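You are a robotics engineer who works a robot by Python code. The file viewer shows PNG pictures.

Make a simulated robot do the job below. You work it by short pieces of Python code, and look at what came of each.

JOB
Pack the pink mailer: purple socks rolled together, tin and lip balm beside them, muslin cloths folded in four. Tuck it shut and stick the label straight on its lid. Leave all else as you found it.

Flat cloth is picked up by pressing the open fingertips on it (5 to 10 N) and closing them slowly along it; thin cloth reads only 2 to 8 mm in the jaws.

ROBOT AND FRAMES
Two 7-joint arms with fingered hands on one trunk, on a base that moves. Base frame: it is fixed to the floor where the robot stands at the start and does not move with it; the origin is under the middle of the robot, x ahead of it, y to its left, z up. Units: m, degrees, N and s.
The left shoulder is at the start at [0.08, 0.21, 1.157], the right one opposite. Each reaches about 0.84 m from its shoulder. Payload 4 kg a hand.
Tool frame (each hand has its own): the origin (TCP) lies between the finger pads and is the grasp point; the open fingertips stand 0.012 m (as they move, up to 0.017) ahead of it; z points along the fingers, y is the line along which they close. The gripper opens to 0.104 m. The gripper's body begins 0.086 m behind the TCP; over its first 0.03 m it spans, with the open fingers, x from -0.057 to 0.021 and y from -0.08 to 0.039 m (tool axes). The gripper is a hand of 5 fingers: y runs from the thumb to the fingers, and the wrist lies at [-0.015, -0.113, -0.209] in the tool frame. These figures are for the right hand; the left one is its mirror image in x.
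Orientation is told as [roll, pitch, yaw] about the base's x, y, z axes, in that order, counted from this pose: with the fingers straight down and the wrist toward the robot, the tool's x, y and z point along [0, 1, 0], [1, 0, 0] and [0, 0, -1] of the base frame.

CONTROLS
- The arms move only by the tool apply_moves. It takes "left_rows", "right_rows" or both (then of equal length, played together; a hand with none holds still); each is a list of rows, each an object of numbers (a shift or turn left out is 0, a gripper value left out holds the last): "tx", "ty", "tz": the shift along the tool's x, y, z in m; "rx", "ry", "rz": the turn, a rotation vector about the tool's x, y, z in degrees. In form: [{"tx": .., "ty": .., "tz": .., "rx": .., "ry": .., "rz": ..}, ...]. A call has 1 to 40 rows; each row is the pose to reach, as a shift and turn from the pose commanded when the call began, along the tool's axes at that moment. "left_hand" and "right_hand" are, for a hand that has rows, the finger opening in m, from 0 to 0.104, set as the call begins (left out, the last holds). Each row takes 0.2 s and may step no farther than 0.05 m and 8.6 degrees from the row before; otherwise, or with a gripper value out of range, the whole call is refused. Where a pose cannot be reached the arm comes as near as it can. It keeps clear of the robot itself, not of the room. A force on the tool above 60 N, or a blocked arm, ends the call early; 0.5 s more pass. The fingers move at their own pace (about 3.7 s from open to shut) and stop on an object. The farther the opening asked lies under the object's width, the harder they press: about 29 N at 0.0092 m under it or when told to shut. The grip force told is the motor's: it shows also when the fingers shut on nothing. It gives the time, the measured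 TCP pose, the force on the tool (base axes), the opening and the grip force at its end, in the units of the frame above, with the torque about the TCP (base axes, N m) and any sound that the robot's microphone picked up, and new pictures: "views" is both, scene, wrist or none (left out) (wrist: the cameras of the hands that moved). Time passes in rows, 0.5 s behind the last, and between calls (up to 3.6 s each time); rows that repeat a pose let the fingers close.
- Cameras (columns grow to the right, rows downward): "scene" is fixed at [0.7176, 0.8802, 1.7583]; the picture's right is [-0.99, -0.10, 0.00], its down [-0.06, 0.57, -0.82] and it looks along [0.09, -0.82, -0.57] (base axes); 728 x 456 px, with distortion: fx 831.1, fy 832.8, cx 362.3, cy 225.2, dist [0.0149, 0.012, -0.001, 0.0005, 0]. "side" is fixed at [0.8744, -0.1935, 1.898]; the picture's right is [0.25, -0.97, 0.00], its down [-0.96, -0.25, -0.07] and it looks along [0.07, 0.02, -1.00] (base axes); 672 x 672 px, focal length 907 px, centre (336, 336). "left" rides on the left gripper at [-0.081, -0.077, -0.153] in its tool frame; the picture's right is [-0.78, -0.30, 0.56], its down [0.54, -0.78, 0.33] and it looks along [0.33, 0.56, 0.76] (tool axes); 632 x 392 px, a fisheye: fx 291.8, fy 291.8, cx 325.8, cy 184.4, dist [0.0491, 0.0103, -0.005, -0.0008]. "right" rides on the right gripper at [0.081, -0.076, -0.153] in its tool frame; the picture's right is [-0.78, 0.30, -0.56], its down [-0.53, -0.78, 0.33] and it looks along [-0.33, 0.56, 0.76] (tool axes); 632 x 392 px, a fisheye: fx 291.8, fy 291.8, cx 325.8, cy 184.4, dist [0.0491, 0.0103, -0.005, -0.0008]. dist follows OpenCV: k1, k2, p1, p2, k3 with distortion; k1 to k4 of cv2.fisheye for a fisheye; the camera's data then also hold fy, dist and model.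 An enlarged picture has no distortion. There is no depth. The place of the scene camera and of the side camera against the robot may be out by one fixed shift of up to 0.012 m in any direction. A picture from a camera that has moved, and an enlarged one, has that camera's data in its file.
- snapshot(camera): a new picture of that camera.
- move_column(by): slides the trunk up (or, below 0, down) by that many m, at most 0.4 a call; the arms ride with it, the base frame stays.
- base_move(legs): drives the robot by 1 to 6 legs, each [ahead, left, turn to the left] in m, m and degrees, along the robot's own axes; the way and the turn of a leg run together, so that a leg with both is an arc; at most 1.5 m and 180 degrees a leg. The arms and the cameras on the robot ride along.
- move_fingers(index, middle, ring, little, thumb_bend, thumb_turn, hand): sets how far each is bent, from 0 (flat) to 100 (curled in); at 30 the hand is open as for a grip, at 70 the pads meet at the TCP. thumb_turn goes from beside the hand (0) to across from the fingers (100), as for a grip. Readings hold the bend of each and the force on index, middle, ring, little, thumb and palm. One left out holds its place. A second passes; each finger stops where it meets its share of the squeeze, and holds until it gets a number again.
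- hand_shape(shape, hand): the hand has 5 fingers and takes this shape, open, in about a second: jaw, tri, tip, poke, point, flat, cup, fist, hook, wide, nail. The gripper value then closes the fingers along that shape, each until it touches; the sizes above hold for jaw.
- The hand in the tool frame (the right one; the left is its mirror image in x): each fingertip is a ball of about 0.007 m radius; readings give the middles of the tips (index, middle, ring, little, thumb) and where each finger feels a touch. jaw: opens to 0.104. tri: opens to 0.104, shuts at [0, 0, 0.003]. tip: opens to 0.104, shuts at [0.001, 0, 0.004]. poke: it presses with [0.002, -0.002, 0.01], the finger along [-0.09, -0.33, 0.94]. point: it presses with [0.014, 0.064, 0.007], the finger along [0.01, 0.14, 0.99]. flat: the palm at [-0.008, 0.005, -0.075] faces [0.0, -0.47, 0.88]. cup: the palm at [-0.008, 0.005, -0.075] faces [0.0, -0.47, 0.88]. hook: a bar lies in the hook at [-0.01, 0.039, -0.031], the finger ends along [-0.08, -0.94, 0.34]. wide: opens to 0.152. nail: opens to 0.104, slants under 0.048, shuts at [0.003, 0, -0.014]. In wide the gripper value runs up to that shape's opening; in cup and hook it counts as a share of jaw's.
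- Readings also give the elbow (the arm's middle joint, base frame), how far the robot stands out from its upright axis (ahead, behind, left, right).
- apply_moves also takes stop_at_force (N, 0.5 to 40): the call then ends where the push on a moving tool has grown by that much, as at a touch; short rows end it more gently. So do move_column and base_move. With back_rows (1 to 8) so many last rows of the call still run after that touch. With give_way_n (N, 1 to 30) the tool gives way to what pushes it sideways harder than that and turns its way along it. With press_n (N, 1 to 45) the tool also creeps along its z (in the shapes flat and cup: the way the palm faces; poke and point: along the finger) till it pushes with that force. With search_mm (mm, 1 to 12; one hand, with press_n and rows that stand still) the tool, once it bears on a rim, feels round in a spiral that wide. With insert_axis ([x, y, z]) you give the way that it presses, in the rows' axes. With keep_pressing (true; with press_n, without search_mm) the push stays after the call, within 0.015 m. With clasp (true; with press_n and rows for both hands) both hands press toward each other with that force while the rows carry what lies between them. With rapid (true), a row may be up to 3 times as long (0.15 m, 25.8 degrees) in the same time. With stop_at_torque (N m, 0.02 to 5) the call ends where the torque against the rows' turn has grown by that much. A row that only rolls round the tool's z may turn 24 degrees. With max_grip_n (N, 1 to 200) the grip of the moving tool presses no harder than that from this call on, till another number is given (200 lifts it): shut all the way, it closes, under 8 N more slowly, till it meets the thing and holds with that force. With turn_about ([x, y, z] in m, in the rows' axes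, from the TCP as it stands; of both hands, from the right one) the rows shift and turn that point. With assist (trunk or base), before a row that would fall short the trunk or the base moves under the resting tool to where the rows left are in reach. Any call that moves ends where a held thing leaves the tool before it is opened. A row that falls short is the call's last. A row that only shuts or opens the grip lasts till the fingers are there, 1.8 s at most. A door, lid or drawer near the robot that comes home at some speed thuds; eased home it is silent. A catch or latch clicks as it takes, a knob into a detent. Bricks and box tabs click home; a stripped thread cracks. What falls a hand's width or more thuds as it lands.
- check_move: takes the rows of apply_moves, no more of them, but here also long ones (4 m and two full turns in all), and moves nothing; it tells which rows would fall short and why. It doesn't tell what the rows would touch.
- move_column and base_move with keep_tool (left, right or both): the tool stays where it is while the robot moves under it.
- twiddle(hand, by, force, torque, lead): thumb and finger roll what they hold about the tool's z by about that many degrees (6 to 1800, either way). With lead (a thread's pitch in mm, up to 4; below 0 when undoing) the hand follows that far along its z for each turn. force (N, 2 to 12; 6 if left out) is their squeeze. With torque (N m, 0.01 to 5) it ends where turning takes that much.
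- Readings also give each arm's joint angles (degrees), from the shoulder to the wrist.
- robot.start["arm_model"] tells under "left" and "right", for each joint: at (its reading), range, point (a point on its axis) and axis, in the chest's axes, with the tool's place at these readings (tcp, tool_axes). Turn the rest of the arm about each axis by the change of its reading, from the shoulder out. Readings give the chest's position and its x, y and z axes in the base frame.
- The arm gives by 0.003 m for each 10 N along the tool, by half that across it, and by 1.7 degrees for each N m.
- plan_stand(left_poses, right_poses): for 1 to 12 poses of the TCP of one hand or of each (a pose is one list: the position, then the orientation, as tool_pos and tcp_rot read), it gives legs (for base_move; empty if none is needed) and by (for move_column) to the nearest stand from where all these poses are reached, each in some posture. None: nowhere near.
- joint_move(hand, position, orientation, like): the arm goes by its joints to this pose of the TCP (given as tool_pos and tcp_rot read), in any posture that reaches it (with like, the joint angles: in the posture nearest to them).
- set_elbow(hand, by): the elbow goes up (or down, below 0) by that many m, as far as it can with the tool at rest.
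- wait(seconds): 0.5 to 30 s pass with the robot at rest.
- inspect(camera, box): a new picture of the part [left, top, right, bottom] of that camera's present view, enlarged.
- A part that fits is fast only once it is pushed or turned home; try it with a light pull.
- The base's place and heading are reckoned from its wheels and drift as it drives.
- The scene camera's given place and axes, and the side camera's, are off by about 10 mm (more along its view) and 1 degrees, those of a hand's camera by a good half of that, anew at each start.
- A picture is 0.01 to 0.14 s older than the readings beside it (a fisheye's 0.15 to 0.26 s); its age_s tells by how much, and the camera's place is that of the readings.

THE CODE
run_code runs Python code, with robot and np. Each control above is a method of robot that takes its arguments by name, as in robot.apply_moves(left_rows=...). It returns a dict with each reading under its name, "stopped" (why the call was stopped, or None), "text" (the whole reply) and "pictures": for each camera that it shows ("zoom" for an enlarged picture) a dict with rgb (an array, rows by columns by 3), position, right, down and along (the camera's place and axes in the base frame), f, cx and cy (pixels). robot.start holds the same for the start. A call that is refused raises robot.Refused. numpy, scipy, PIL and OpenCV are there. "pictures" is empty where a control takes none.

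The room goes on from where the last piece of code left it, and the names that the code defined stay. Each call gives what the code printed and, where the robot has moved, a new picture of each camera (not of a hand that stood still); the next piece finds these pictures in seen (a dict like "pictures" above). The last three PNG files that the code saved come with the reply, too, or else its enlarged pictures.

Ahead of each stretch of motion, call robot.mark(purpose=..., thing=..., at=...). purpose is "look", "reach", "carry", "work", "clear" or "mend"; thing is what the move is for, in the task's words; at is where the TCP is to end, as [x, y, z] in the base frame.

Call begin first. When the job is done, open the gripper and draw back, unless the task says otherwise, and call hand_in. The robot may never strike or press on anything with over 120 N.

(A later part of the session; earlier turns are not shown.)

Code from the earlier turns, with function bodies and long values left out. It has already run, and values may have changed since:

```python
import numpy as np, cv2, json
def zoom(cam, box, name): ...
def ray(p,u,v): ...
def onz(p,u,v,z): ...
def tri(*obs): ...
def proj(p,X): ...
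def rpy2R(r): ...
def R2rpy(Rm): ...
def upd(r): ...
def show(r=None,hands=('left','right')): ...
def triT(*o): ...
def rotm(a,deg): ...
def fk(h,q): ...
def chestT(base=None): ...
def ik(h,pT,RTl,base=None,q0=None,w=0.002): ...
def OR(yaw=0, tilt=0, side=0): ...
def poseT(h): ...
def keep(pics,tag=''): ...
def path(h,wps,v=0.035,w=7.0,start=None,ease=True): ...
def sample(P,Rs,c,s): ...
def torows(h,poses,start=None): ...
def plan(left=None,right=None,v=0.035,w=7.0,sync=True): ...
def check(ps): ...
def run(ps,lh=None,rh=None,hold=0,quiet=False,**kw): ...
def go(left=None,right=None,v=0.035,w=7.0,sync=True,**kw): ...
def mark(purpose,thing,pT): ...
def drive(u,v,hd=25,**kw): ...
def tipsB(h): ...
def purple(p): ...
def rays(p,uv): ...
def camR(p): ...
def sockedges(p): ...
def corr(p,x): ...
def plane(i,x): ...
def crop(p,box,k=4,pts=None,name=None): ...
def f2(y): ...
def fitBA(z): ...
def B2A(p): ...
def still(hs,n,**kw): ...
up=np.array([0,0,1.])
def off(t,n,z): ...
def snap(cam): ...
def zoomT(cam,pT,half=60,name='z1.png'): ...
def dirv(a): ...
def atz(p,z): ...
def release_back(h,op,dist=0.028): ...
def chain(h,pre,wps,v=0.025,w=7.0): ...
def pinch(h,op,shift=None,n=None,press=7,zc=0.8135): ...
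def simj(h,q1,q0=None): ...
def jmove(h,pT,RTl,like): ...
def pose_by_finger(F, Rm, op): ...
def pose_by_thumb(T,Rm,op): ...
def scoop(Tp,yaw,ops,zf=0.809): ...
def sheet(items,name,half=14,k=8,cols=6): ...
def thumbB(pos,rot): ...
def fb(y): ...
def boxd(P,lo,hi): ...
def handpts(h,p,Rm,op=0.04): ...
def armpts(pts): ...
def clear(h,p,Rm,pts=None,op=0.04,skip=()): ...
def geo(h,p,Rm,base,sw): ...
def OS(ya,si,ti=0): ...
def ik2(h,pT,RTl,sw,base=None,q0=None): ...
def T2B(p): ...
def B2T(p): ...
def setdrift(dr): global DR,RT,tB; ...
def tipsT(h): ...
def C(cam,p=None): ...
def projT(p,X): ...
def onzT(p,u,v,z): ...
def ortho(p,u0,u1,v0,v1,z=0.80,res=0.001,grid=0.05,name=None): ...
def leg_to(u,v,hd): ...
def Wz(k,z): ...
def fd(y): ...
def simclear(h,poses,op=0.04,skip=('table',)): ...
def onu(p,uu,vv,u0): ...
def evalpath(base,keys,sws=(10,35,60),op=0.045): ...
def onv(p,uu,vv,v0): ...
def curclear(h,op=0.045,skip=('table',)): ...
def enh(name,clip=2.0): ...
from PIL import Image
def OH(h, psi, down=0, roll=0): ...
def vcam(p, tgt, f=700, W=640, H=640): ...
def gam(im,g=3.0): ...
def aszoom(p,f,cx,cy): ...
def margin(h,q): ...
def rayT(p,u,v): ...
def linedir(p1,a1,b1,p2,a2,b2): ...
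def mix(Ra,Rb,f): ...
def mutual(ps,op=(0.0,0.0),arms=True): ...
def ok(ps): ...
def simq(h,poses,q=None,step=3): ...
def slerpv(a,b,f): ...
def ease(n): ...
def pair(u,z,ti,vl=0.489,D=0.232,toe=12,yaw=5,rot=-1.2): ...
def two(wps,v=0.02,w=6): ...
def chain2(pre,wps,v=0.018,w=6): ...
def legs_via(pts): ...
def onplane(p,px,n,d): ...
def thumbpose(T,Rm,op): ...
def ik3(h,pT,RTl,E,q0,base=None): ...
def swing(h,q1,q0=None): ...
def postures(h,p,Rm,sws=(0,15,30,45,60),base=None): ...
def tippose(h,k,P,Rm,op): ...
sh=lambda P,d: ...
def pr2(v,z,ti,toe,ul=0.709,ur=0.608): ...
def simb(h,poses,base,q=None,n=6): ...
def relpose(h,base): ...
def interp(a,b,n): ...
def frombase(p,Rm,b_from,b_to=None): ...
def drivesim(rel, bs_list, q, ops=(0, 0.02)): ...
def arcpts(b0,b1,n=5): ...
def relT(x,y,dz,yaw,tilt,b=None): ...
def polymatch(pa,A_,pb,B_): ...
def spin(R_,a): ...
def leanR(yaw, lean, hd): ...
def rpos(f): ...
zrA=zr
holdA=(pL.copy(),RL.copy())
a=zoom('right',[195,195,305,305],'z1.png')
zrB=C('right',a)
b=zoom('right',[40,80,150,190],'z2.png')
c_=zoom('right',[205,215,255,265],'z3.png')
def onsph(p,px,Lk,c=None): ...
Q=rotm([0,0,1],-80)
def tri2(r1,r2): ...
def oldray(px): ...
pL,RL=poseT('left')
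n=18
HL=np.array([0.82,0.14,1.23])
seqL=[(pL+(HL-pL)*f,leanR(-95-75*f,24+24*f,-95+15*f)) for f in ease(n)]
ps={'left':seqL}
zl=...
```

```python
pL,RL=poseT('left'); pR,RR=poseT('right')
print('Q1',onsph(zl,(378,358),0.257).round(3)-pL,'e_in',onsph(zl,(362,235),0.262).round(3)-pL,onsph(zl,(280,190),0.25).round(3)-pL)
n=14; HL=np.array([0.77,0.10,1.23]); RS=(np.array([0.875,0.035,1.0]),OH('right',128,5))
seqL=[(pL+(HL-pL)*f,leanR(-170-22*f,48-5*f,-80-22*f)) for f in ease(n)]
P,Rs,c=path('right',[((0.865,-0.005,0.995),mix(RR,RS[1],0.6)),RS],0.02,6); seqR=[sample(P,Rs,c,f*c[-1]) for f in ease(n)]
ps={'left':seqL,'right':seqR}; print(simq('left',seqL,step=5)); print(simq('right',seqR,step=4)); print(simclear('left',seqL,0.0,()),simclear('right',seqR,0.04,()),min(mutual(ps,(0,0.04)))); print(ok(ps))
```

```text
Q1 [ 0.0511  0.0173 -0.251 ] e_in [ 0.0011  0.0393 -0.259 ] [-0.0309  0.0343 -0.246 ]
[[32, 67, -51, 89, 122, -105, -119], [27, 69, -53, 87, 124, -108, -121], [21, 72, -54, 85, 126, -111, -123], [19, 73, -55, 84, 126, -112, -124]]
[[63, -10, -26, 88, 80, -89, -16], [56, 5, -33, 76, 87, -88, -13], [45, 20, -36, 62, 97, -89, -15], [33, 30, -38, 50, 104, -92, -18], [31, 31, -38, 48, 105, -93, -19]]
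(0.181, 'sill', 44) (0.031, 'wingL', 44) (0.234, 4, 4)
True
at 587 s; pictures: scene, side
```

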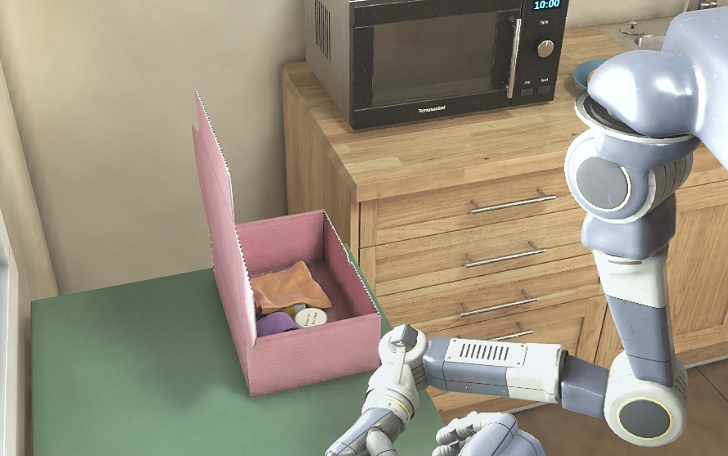

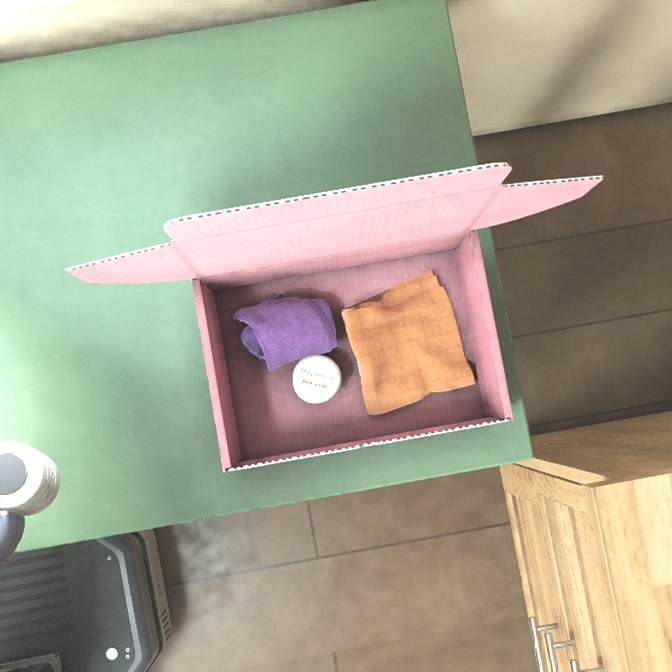

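```python
HL=np.array([0.77,0.13,1.23]); RS=(np.array([0.875,0.055,1.0]),OH('right',126,5))
seqL=[(pL+(HL-pL)*f,leanR(-170-22*f,48-4*f,-80-22*f)) for f in ease(n)]
P,Rs,c=path('right',[((0.86,0.02,0.995),mix(RR,RS[1],0.5)),RS],0.02,6); seqR=[sample(P,Rs,c,f*c[-1]) for f in ease(n)]
ps={'left':seqL,'right':seqR}; print(simclear('right',seqR,0.04,()))
if ok(ps):
    mark('reach','second corner of the beige muslin cloth',(0.81,0.14,1.0)); run(ps,rh=0.03,hold=4)
    T0=HL+np.array([0.04,0,-0.23])
    zr=zoomT('right',T0,75,'z1.png'); Image.fromarray(gam(zr['rgb'],2.2)).save('z1.png'); zl=zoomT('left',T0,60,'z2.png'); enh('z2.png')
    v=vcam(snap('right'),T0+[0,0,0.0],f=600); Image.fromarray(gam(v['rgb'],2.2)).save('a.png')
```

```text
(0.062, 'wingL', 44)
t 590.4 stopped: None
  left T [0.7704 0.1294 1.2296] rot [44.3, 0.3, -166.5] F [-2.9, -2.0, 0.5] open 0.0 grip 12.0 ff [0.1, 0.0, 0.1, 0.0, 0.1, 0.1] elbowT [0.759  0.4671 1.259 ] q [28.7, 77.9, -63.5, 87.6, 134.4, -108.3, -130.3]
  right T [0.876  0.0542 1.    ] rot [84.9, 0.2, 60.7] F [-2.7, -4.8, -4.1] open 0.0279 grip 0.0 ff [0.1, 0.1, 0.1, 0.0, 0.1, 0.0] elbowT [ 0.6073 -0.192   1.061 ] q [33.6, 28.8, -43.6, 53.2, 106.5, -87.0, -17.1]
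  base T [0.4317 0.1061] 24.6 chest z 1.3306
    ["left joints allow a turn about the tool's z of: [60.0, -150.0]", "right joints allow a turn about the tool's z of: [130.0, -40.0]"]
at 595 s; pictures: scene, right, left, side, z1.png, z2.png, a.png
```

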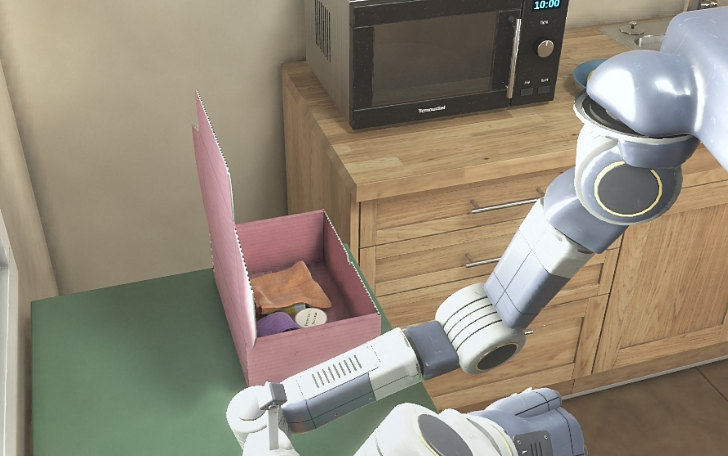

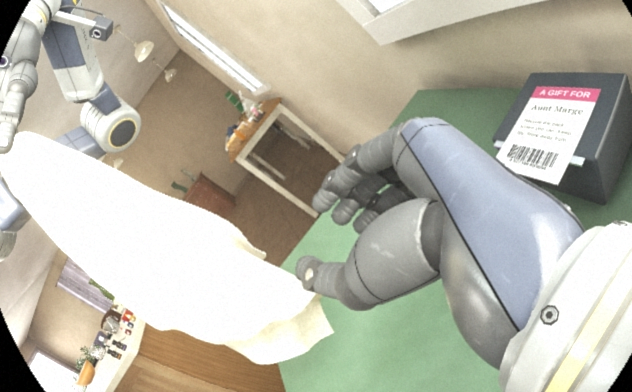

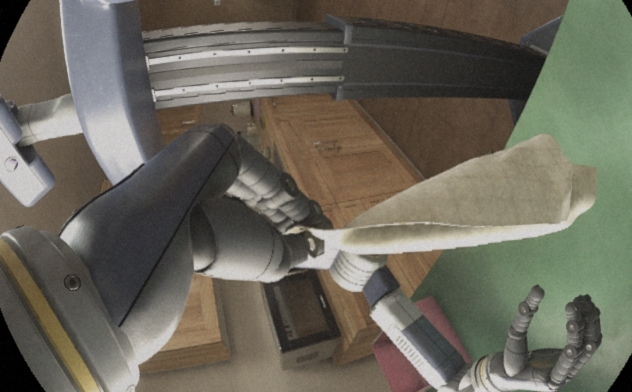

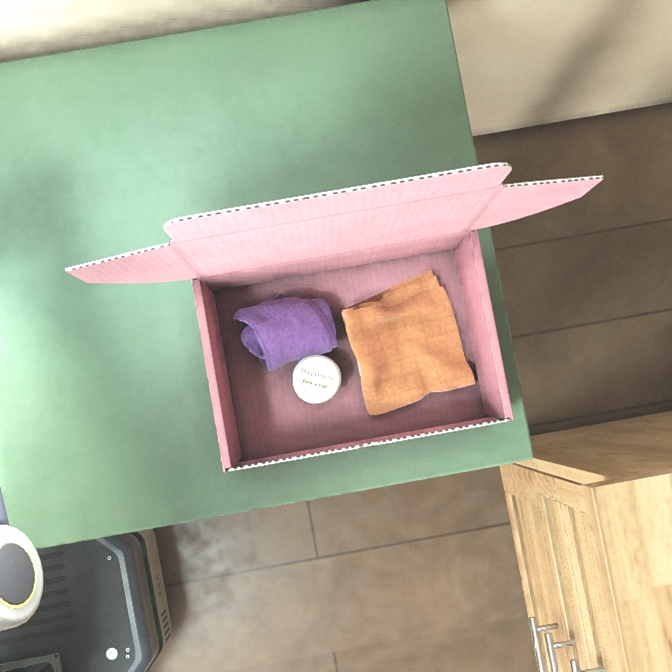

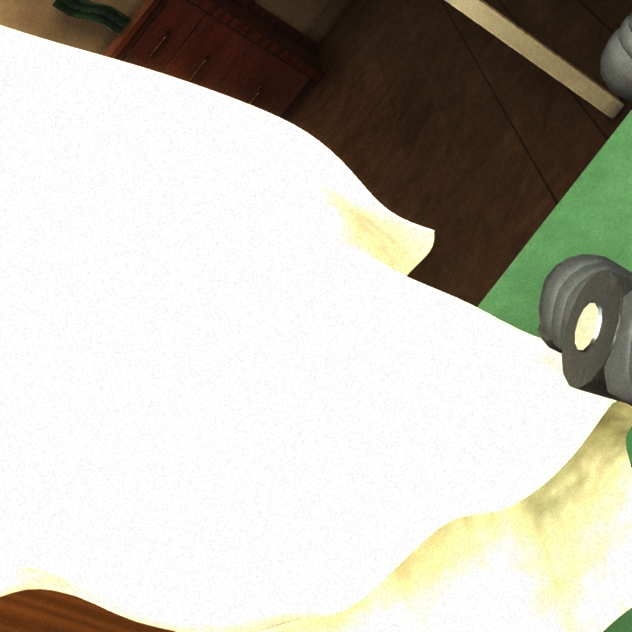

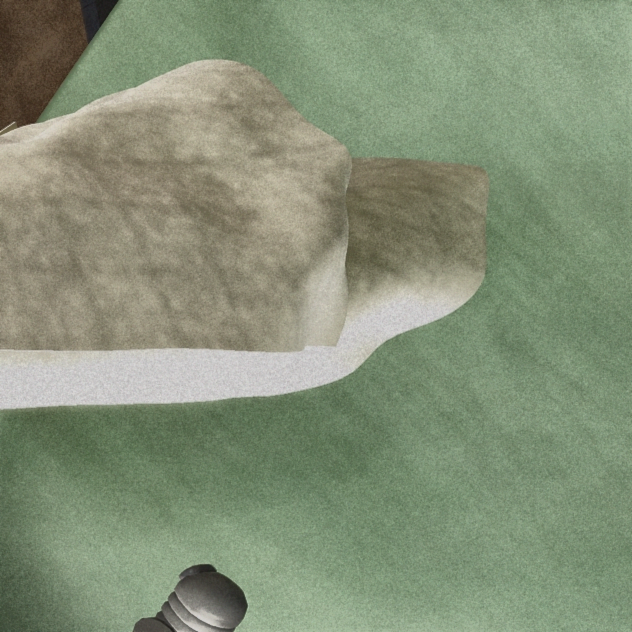

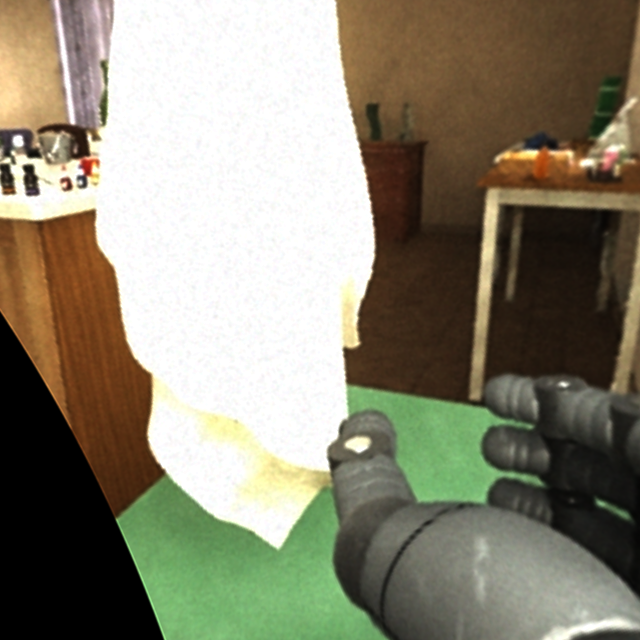

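```python
pL,RL=poseT('left')
for a,b in [((336,346),(435,231)),((336,346),(433,250)),((336,346),(410,275)),((305,350),(380,203))]:
    X,e=triT((zl,*a),(zr,*b)); print(a,b,X.round(4),e,np.linalg.norm(X-pL).round(3))
def atzray(p,px,z): o,d=rayT(p,*px); return o+d*(z-o[2])/d[2]
# top view of the silhouette planes at z=0.995
im=np.full((600,600,3),255,np.uint8); f2=lambda X:(int(300-(X[1]-0.13)*2500),int(300-(X[0]-0.80)*2500))
def silline(p,a,b,z,col):
    o,d1=rayT(p,*a); _,d2=rayT(p,*b); n=np.cross(d1,d2); t=np.cross(n,up); t/=np.linalg.norm(t)
    m=np.array([n[0],n[1],0]); X=np.array([0.8,0.13,z]); X=X+m*((o-X)@n)/(m@n); cv2.line(im,f2(X-t*0.2),f2(X+t*0.2),col,1)
silline(zl,(150,402),(330,385),0.99,(255,0,0)); silline(zl,(150,349),(336,346),0.99,(255,128,0))
silline(zr,(410,277),(540,340),0.99,(0,0,255)); silline(zr,(380,203),(435,231),0.99,(0,160,255)); silline(zr,(290,122),(380,203),1.01,(0,200,100))
for px,Lk in [((336,346),0.257),((348,240),0.262),((350,160),0.264),((300,115),0.262),((220,60),0.26)]: cv2.circle(im,f2(onsph(zl,px,Lk)),3,(0,0,0),-1); print(onsph(zl,px,Lk).round(3))
cv2.circle(im,f2(pL),5,(255,0,255),1)
for t in tipsT('right'): cv2.circle(im,f2(t),17,(100,100,100),1)
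Image.fromarray(im).save('a.png'); print(B2T(zl['position']),B2T(zr['position']))
z=C('right',zoom('right',[225,215,285,275],'z1.png')); Image.fromarray(gam(z['rgb'],4)).save('z1.png')
```

```text
(336, 346) (435, 231) [0.829  0.1292 0.9921] [0.0008, 0.0008] 0.245
(336, 346) (433, 250) [0.8269 0.1275 0.9898] [0.0009, 0.0009] 0.246
(336, 346) (410, 275) [0.8231 0.1264 0.9903] [0.0048, 0.0048] 0.245
(305, 350) (380, 203) [0.8278 0.131  1.0071] [0.0004, 0.0004] 0.23
[0.826 0.122 0.979]
[0.807 0.146 0.971]
[0.793 0.164 0.969]
[0.777 0.169 0.971]
[0.751 0.174 0.974]
[0.882  0.2748 1.279 ] [ 0.8966 -0.1074  1.0896]
at 596 s; pictures: a.png, z1.png
```

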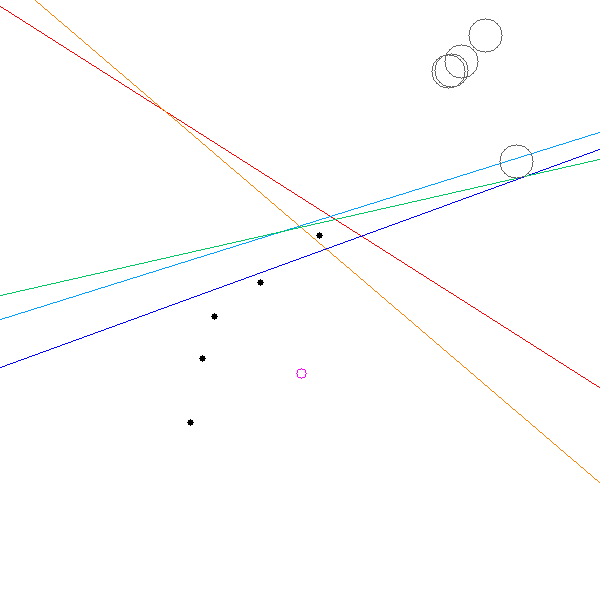

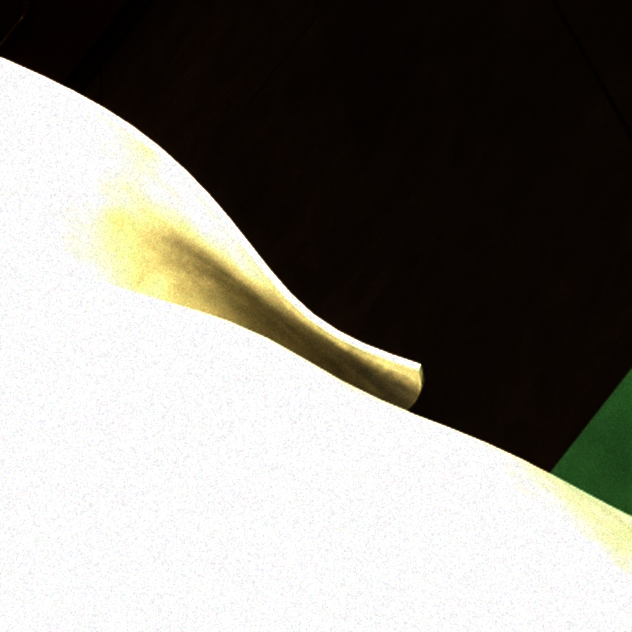

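```python
tipQ=np.array([0.8288,0.1290,0.9918]); RGR=OH('right',138,8)
GR=tipQ+0.02*np.array([-0.62,0.76,-0.2])+0.019*up+0.004*RGR[:,1]; print(GR)
zR=RGR[:,2]
ps=plan(right=[(GR-zR*0.075,mix(poseT('right')[1],RGR,0.8)),(GR-zR*0.036,RGR)],v=0.015,w=4)
full=plan(right=[(GR-zR*0.075,RGR),(GR,RGR)]); print(simq('right',full['right']),simclear('right',full['right'],0.03,()))
if ok(full):
    mark('reach','second corner of the beige muslin cloth',GR); run(ps,hold=1,max_grip_n=12)
    zr=zoomT('right',GR,45,'z1.png'); Image.fromarray(gam(zr['rgb'],3)).save('z1.png'); zl=zoomT('left',GR,45,'z2.png'); enh('z2.png')
    print(projT(zl,tipQ),projT(zr,tipQ),projT(zl,tipsT('right')).round(0))
```

```text
[0.8191 0.1472 1.0068]
[[30, 32, -44, 51, 108, -88, -18], [23, 30, -47, 57, 106, -85, -15], [23, 27, -48, 60, 105, -83, -15]] (0.104, 'wingL', 31)
t 598.0 stopped: None
  right T [0.8453 0.123  1.0116] rot [82.2, -0.1, 73.3] F [-0.8, -5.1, -4.0] open 0.0279 grip 0.1 ff [0.0, 0.1, 0.0, 0.0, 0.0, 0.1] elbowT [ 0.6347 -0.1761  1.068 ] q [22.4, 31.6, -45.3, 54.2, 106.7, -86.6, -16.2]
  base T [0.4317 0.1061] 24.6 chest z 1.3306
    ["right joints allow a turn about the tool's z of: [130.0, -40.0]"]
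[[294.4702 385.3311]] [[519.3116 412.6785]] [[430. 477.]
 [483. 467.]
 [541. 482.]
 [623. 544.]
 [163. 460.]]
at 599 s; pictures: scene, right, side, z1.png, z2.png
```

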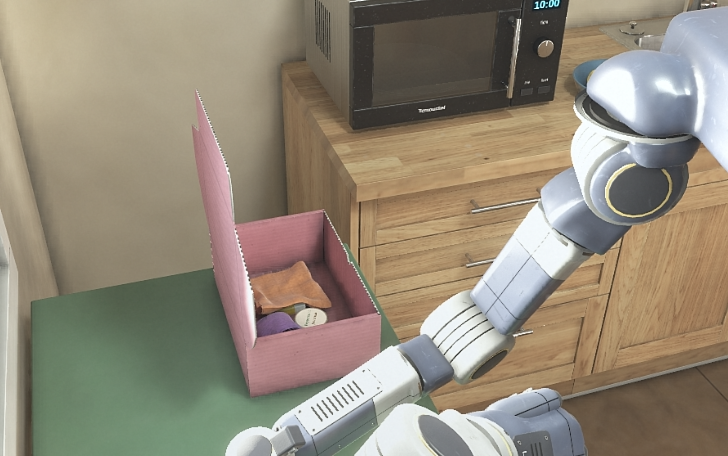

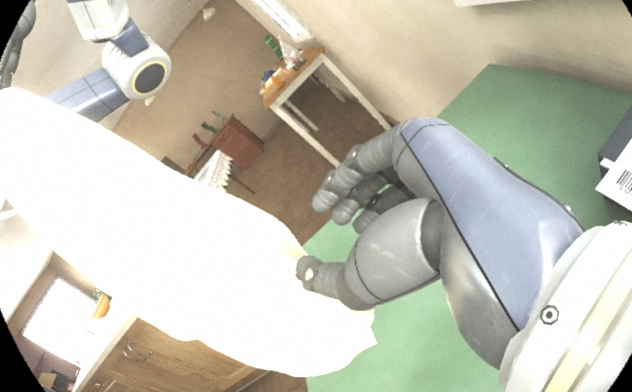

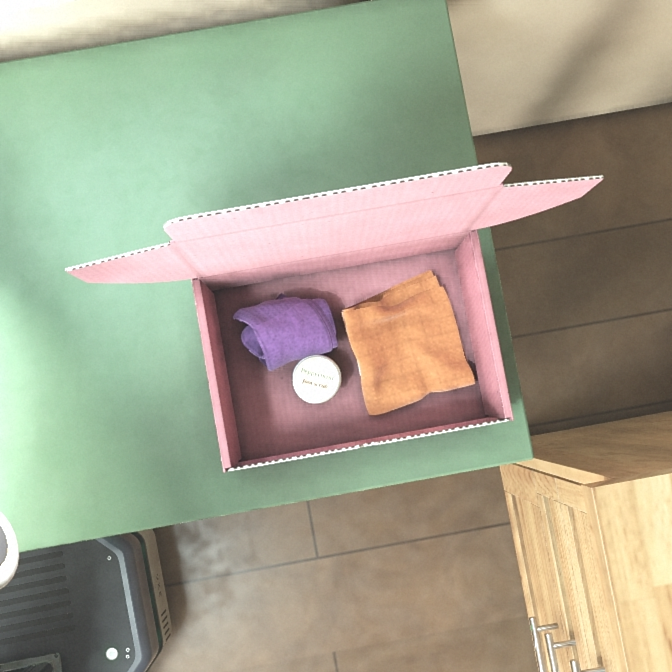

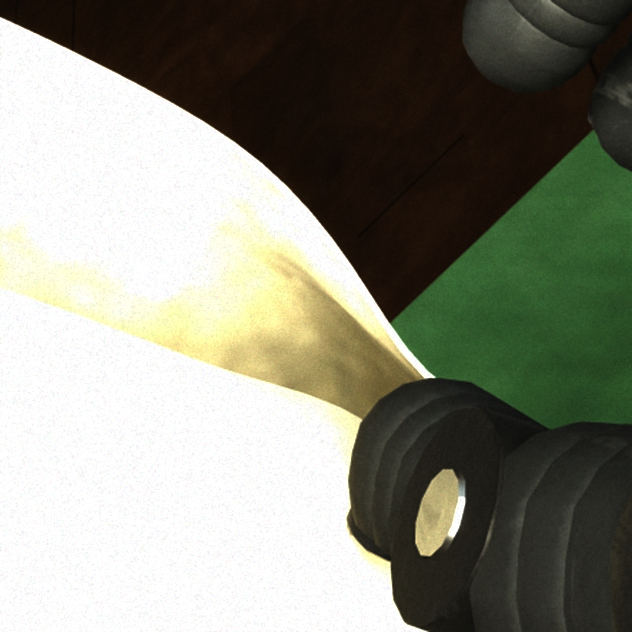

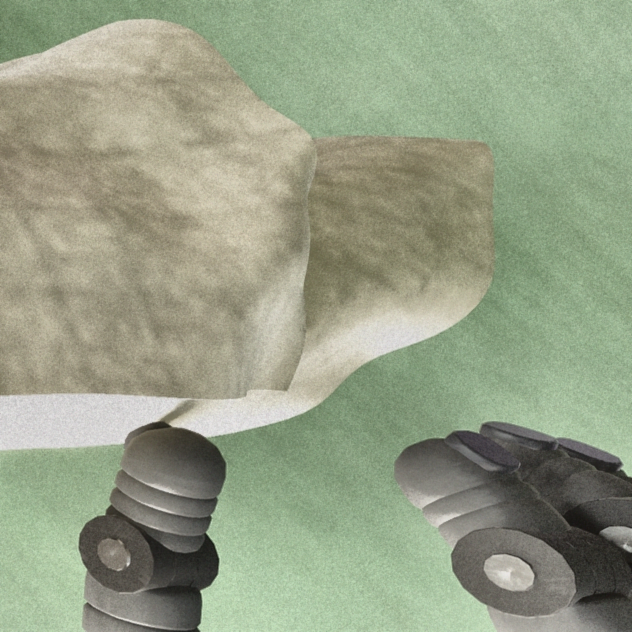

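```python
GR2=GR-0.0015*RGR[:,1]-0.002*up
ps=plan(right=[(GR2,RGR)],v=0.009)
run(ps,hold=1)
zr=zoomT('right',GR,50,'z1.png'); Image.fromarray(gam(zr['rgb'],3)).save('z1.png'); zl=zoomT('left',GR,45,'z2.png'); enh('z2.png')
```

```text
t 600.0 stopped: None
  right T [0.8174 0.1467 1.0049] rot [82.2, -0.1, 73.3] F [-1.0, -6.0, -3.6] open 0.0279 grip 0.0 ff [0.0, 0.0, 0.0, 0.0, 0.0, 0.0] elbowT [ 0.6103 -0.1668  1.055 ] q [22.9, 26.2, -46.3, 60.2, 103.8, -83.6, -14.9]
  base T [0.4317 0.1061] 24.6 chest z 1.3306
    ["right joints allow a turn about the tool's z of: [130.0, -50.0]"]
at 601 s; pictures: scene, right, side, z1.png, z2.png
```

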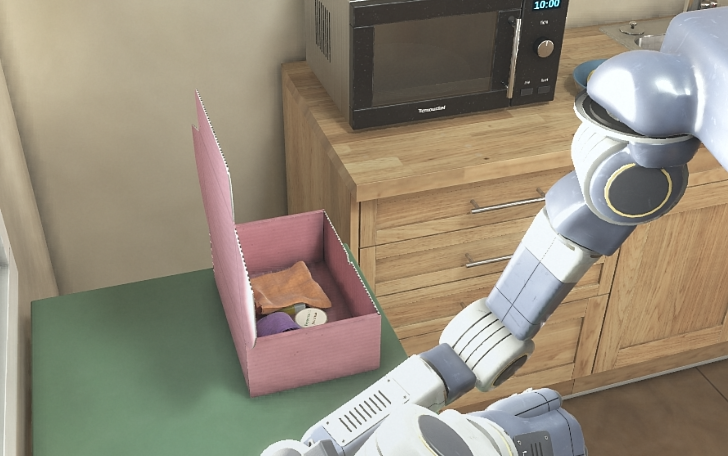

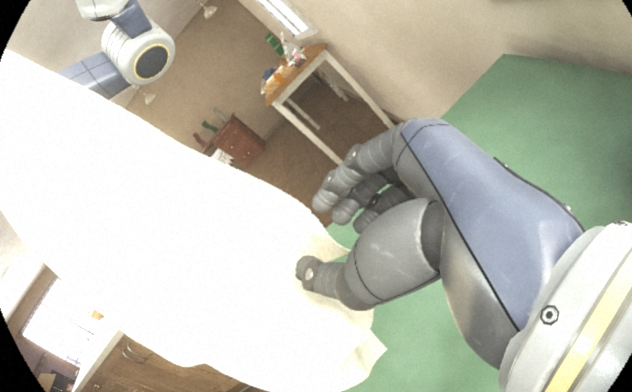

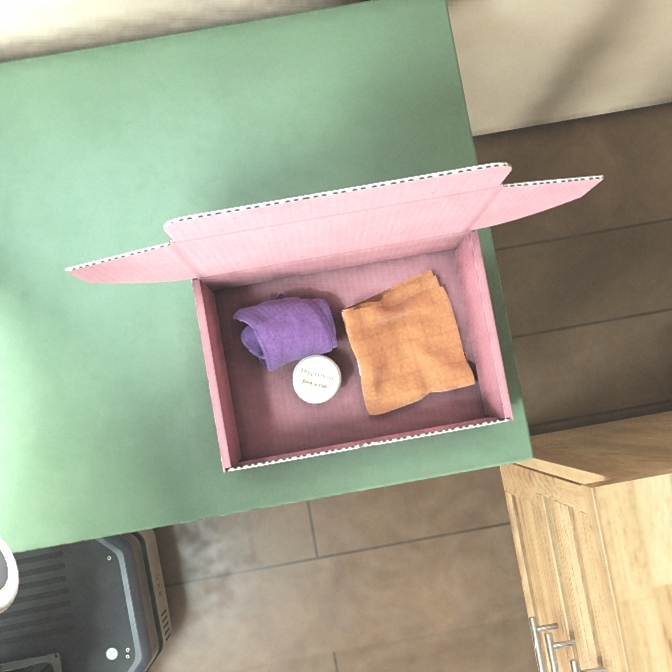

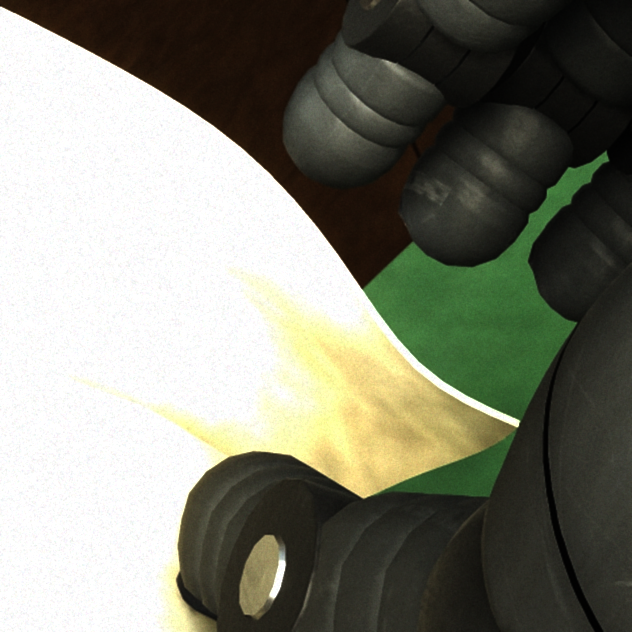

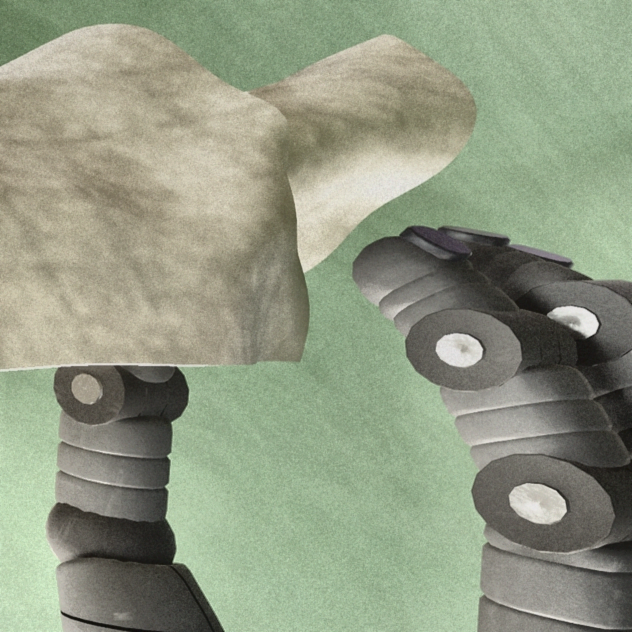

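```python
GR3=GR2+0.004*zR+0.003*up+0.002*RGR[:,1]
run({'right':[((GR2+GR3)/2,RGR),(GR3,RGR)]},rh=0.0,hold=5)
zr=zoomT('right',GR,50,'z1.png'); Image.fromarray(gam(zr['rgb'],3)).save('z1.png'); zl=zoomT('left',GR,45,'z2.png'); enh('z2.png')
```

```text
t 602.7 stopped: None
  right T [0.8167 0.1498 1.0071] rot [81.6, 0.2, 73.3] F [-2.4, -6.2, -4.8] open 0.0 grip 11.9 ff [0.0, 0.0, 0.0, 0.0, 0.0, 0.0] elbowT [ 0.6108 -0.1704  1.055 ] q [23.9, 26.5, -48.5, 61.7, 104.1, -82.4, -13.8]
  base T [0.4317 0.1061] 24.6 chest z 1.3297
    ["right joints allow a turn about the tool's z of: [130.0, -50.0]"]
at 603 s; pictures: scene, right, side, z1.png, z2.png
```

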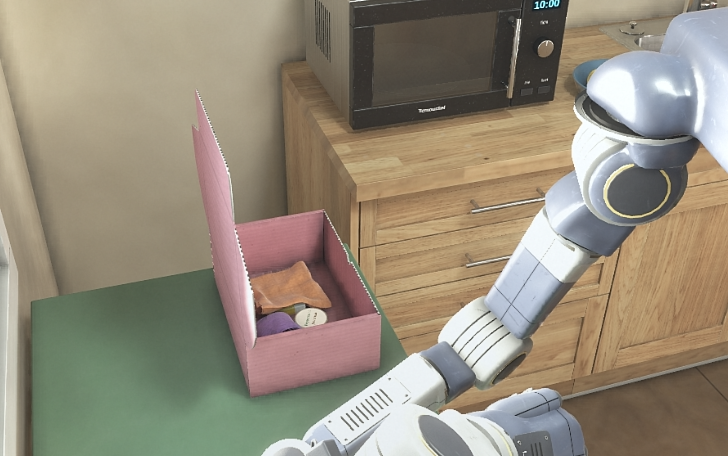

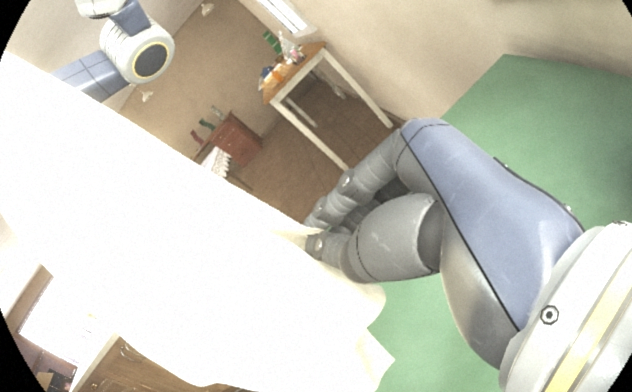

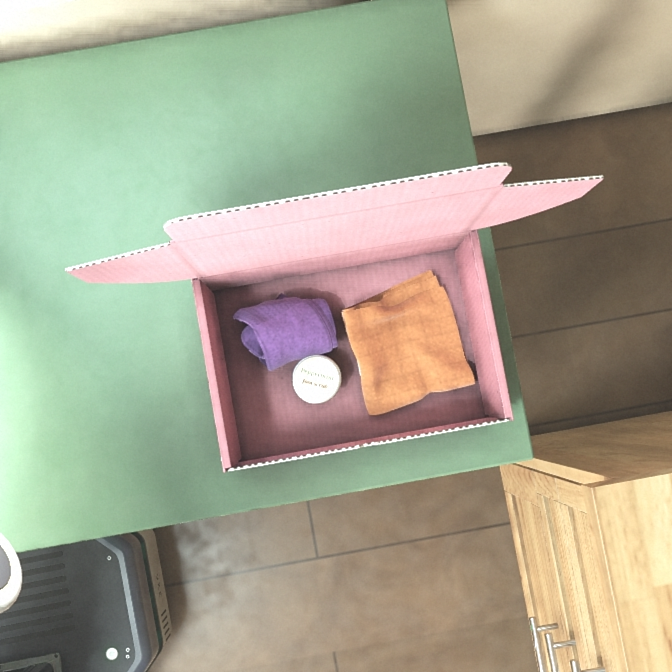

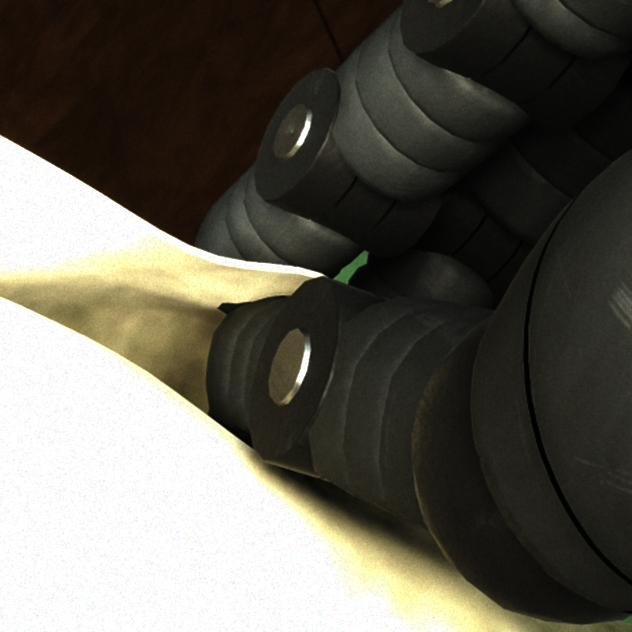

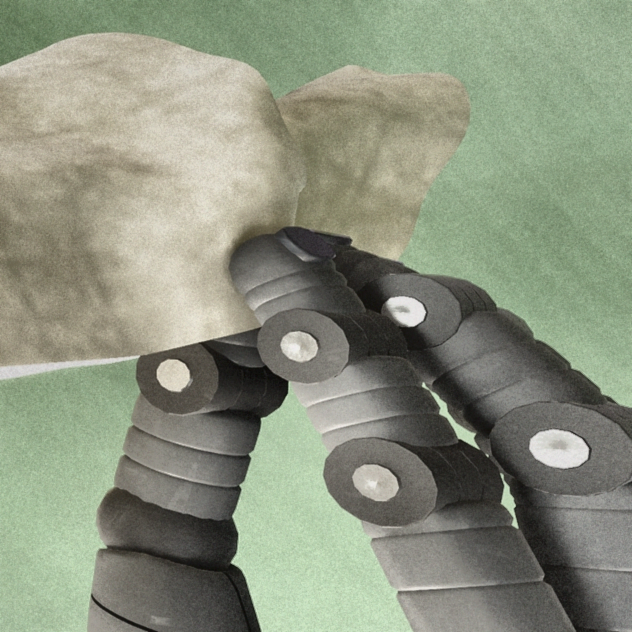

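```python
pL,RL=poseT('left'); pR,RR=poseT('right'); n=26
HR=np.array([0.88,0.06,1.22]); RH=leanR(110,44,8)
wR=[((0.855,0.085,1.06),mix(RR,leanR(70,0,0),0.5)),((0.875,0.05,1.14),leanR(80,10,30)),(HR,RH)]
wL=[((0.795,0.185,1.21),leanR(-188,44,-99)),((0.835,0.225,1.17),leanR(-184,44,-96)),((0.865,0.21,1.105),leanR(-180,44,-92))]
ps=plan(left=wL,right=wR,v=0.02,w=6); print(len(ps['left']))
print([round(float(np.linalg.norm(a[0]-b[0])),3) for a,b in zip(ps['left'],ps['right'])][::2]); print(mutual(ps)[::3])
print(simq('left',ps['left'],step=5)); print(simq('right',ps['right'],step=4)); print(simclear('left',ps['left'],0.0,()),simclear('right',ps['right'],0.0,())); print(ok(ps))
```

```text
25
[0.223, 0.205, 0.194, 0.19, 0.182, 0.174, 0.172, 0.175, 0.179, 0.171, 0.171, 0.179, 0.19]
[(0.156, 4, 14), (0.146, 4, 14), (0.145, 4, 5), (0.124, 4, 5), (0.114, 2, 7), (0.117, 2, 5), (0.106, 3, 5), (0.11, 3, 5), (0.126, 3, 0)]
[[29, 78, -64, 87, 134, -109, -131], [34, 76, -64, 85, 133, -113, -134], [39, 78, -70, 81, 134, -113, -142], [41, 79, -76, 75, 133, -113, -149], [39, 76, -78, 71, 129, -110, -153], [37, 74, -80, 67, 126, -108, -156]]
[[24, 28, -49, 62, 103, -83, -14], [29, 36, -51, 74, 93, -86, -14], [31, 44, -53, 84, 85, -87, -18], [33, 50, -53, 96, 79, -88, -25], [35, 54, -54, 106, 74, -87, -34], [34, 60, -53, 112, 73, -86, -46], [35, 64, -52, 116, 73, -85, -59], [35, 64, -52, 116, 73, -85, -59]]
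(0.108, 'sill', 44) (0.11, 'wingL', 43)
True
at 603 s; pictures: scene, side
```

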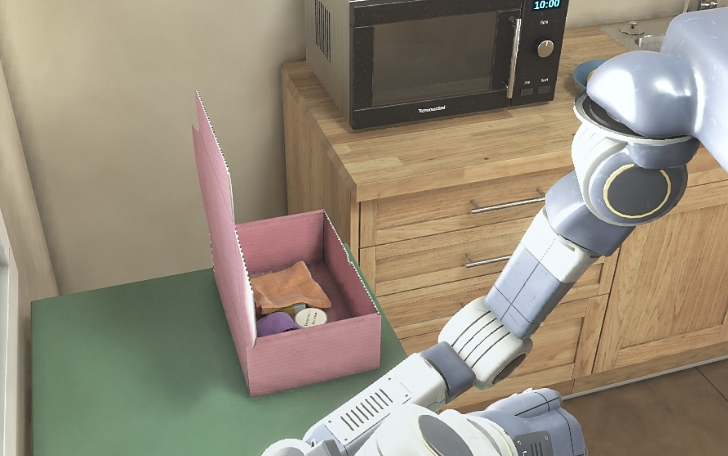

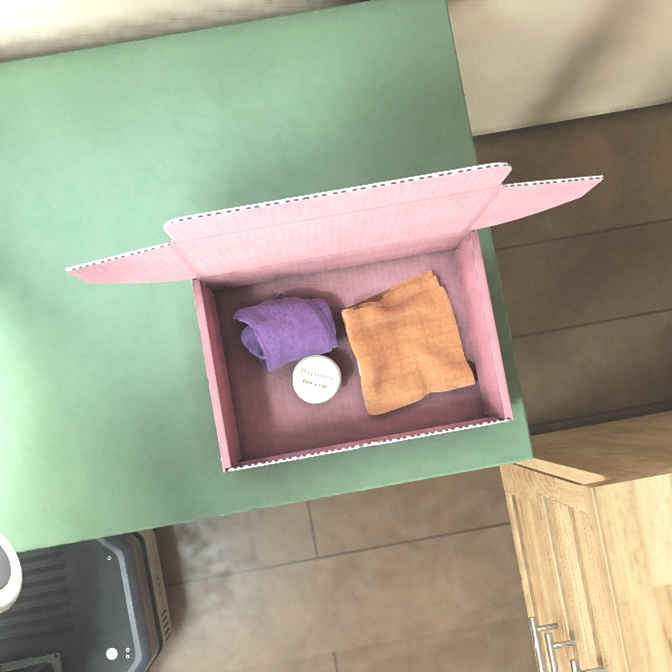

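```python
mark('work','beige muslin cloth',HR)
run(ps,hold=1)
T0=np.array([0.87,0.13,1.08])
zr=zoomT('right',T0,130,'z1.png'); Image.fromarray(gam(zr['rgb'],2.2)).save('z1.png'); zl=zoomT('left',T0,130,'z2.png'); enh('z2.png')
```

```text
t 609.0 stopped: None
  left T [0.865  0.2103 1.1053] rot [43.7, -1.5, -155.8] F [-3.0, -1.8, 1.5] open 0.0 grip 11.5 ff [0.1, 0.0, 0.0, 0.1, 0.1, 0.0] elbowT [0.7269 0.4999 1.237 ] q [37.3, 72.7, -77.8, 67.6, 124.4, -109.5, -155.2]
  right T [0.8797 0.06   1.2202] rot [-43.3, 8.2, 131.8] F [0.6, 1.0, 1.1] open 0.0 grip 12.2 ff [0.1, 0.0, 0.0, 0.0, 0.0, 0.1] elbowT [ 0.7148 -0.2712  1.189 ] q [34.4, 64.4, -52.2, 116.9, 72.3, -85.2, -58.4]
  base T [0.4317 0.1061] 24.6 chest z 1.3297
    ["left joints allow a turn about the tool's z of: [20.0, -170.0]", "right joints allow a turn about the tool's z of: [310.0, -150.0]"]
at 612 s; pictures: scene, right, left, side, z1.png, z2.png
```

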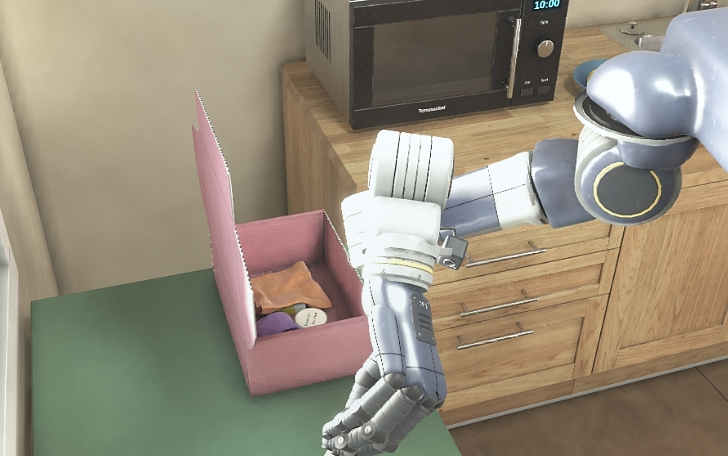

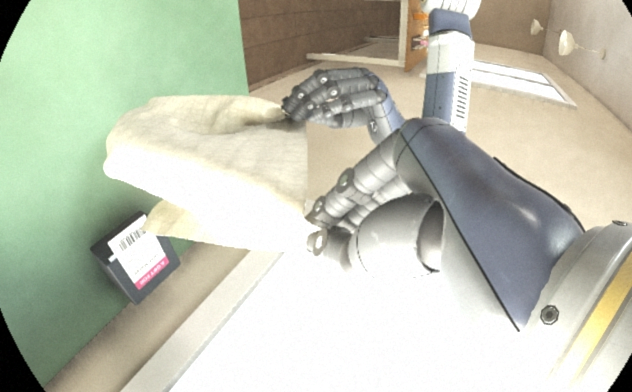

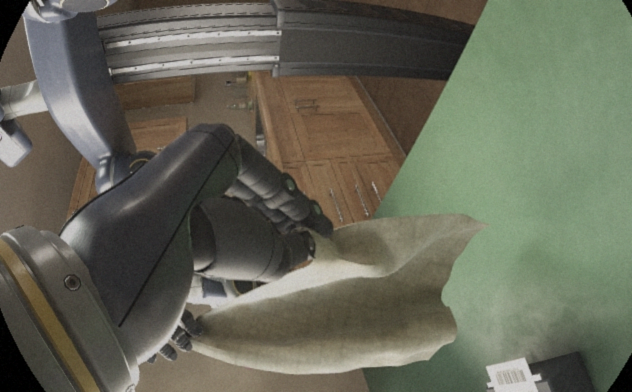

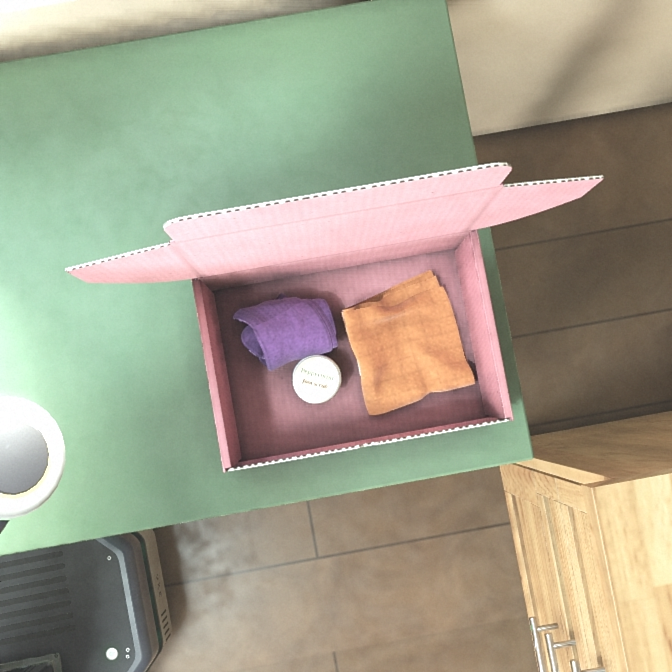

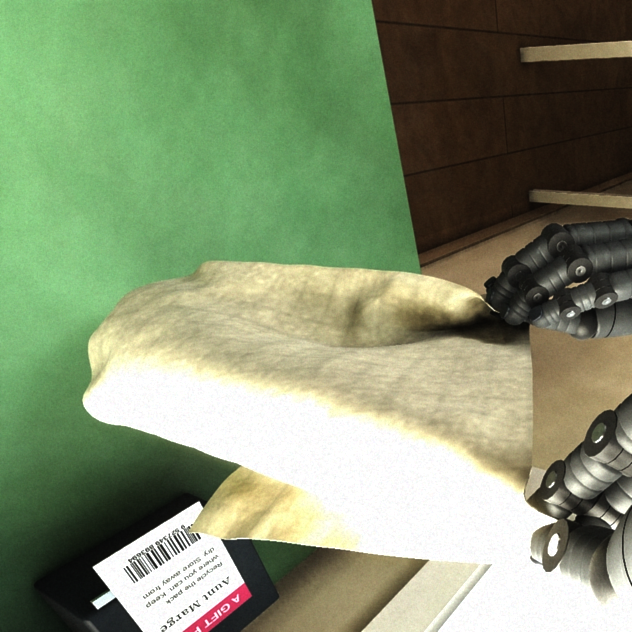

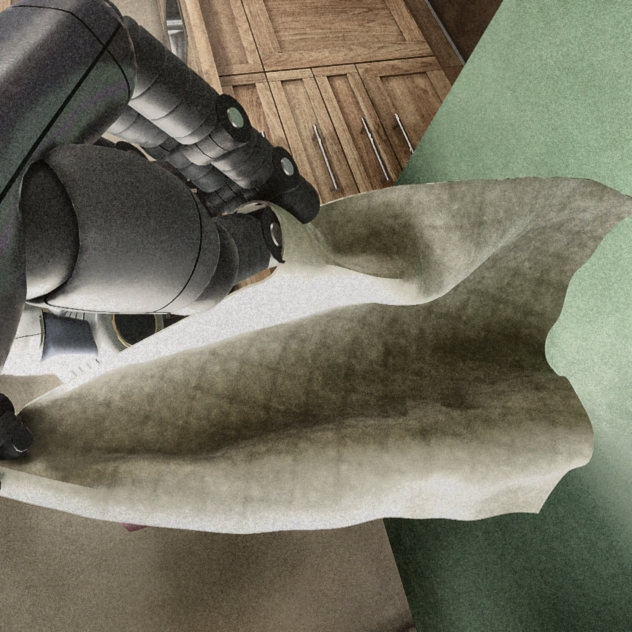

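```python
pL,RL=poseT('left'); zL=RL[:,2]
pre=[(pL,RL),(pL-zL*0.001,RL),(pL-zL*0.004,RL),(pL-zL*0.012,RL)]
LS=(np.array([0.875,0.235,1.01]),OH('left',-100,8))
seq=chain('left',pre,[(pL-zL*0.035+[0,0.01,0],mix(RL,OR(-100,40),0.12)),((0.87,0.275,1.10),OR(-100,45)),LS],v=0.02,w=7.5)
ps={'left':seq}; print(len(seq),simq('left',seq,step=4),simclear('left',seq,0.04,()),min(mutual(ps,(0.04,0))))
if len(seq)<=38 and ok(ps):
    mark('reach','corner of the beige muslin cloth',(0.86,0.12,1.0)); run(ps,lh=0.034,hold=2)
    T0=np.array([0.87,0.09,1.02])
    zr=zoomT('right',T0,100,'z1.png'); Image.fromarray(gam(zr['rgb'],2.2)).save('z1.png'); zl=zoomT('left',T0,110,'z2.png'); enh('z2.png')
    v=vcam(snap('left'),T0,f=600); Image.fromarray(v['rgb']).save('a.png')
```

```text
30 [[37, 73, -78, 67, 124, -110, -155], [40, 74, -77, 66, 128, -112, -151], [45, 70, -79, 62, 137, -109, -131], [52, 66, -82, 63, 143, -101, -111], [60, 61, -86, 66, 146, -90, -92], [65, 56, -92, 66, 151, -80, -74], [72, 51, -101, 69, 153, -68, -55], [79, 50, -112, 76, 156, -51, -36], [79, 50, -113, 77, 157, -49, -34]] (0.104, 'sill', 44) (0.127, 3, 5)
t 619.4 stopped: None
  left T [0.8748 0.2361 1.0096] rot [-82.0, -0.1, 15.5] F [-4.3, -1.7, 1.9] open 0.033 grip 0.1 ff [0.1, 0.1, 0.1, 0.1, 0.0, 0.0] elbowT [0.5092 0.5093 1.101 ] q [85.2, 39.7, -102.7, 77.6, 135.6, -55.1, -22.2]
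  base T [0.4317 0.1061] 24.6 chest z 1.3291
    ["left joints allow a turn about the tool's z of: [80.0, -160.0]"]
at 620 s; pictures: scene, left, side, z1.png, z2.png, a.png
```

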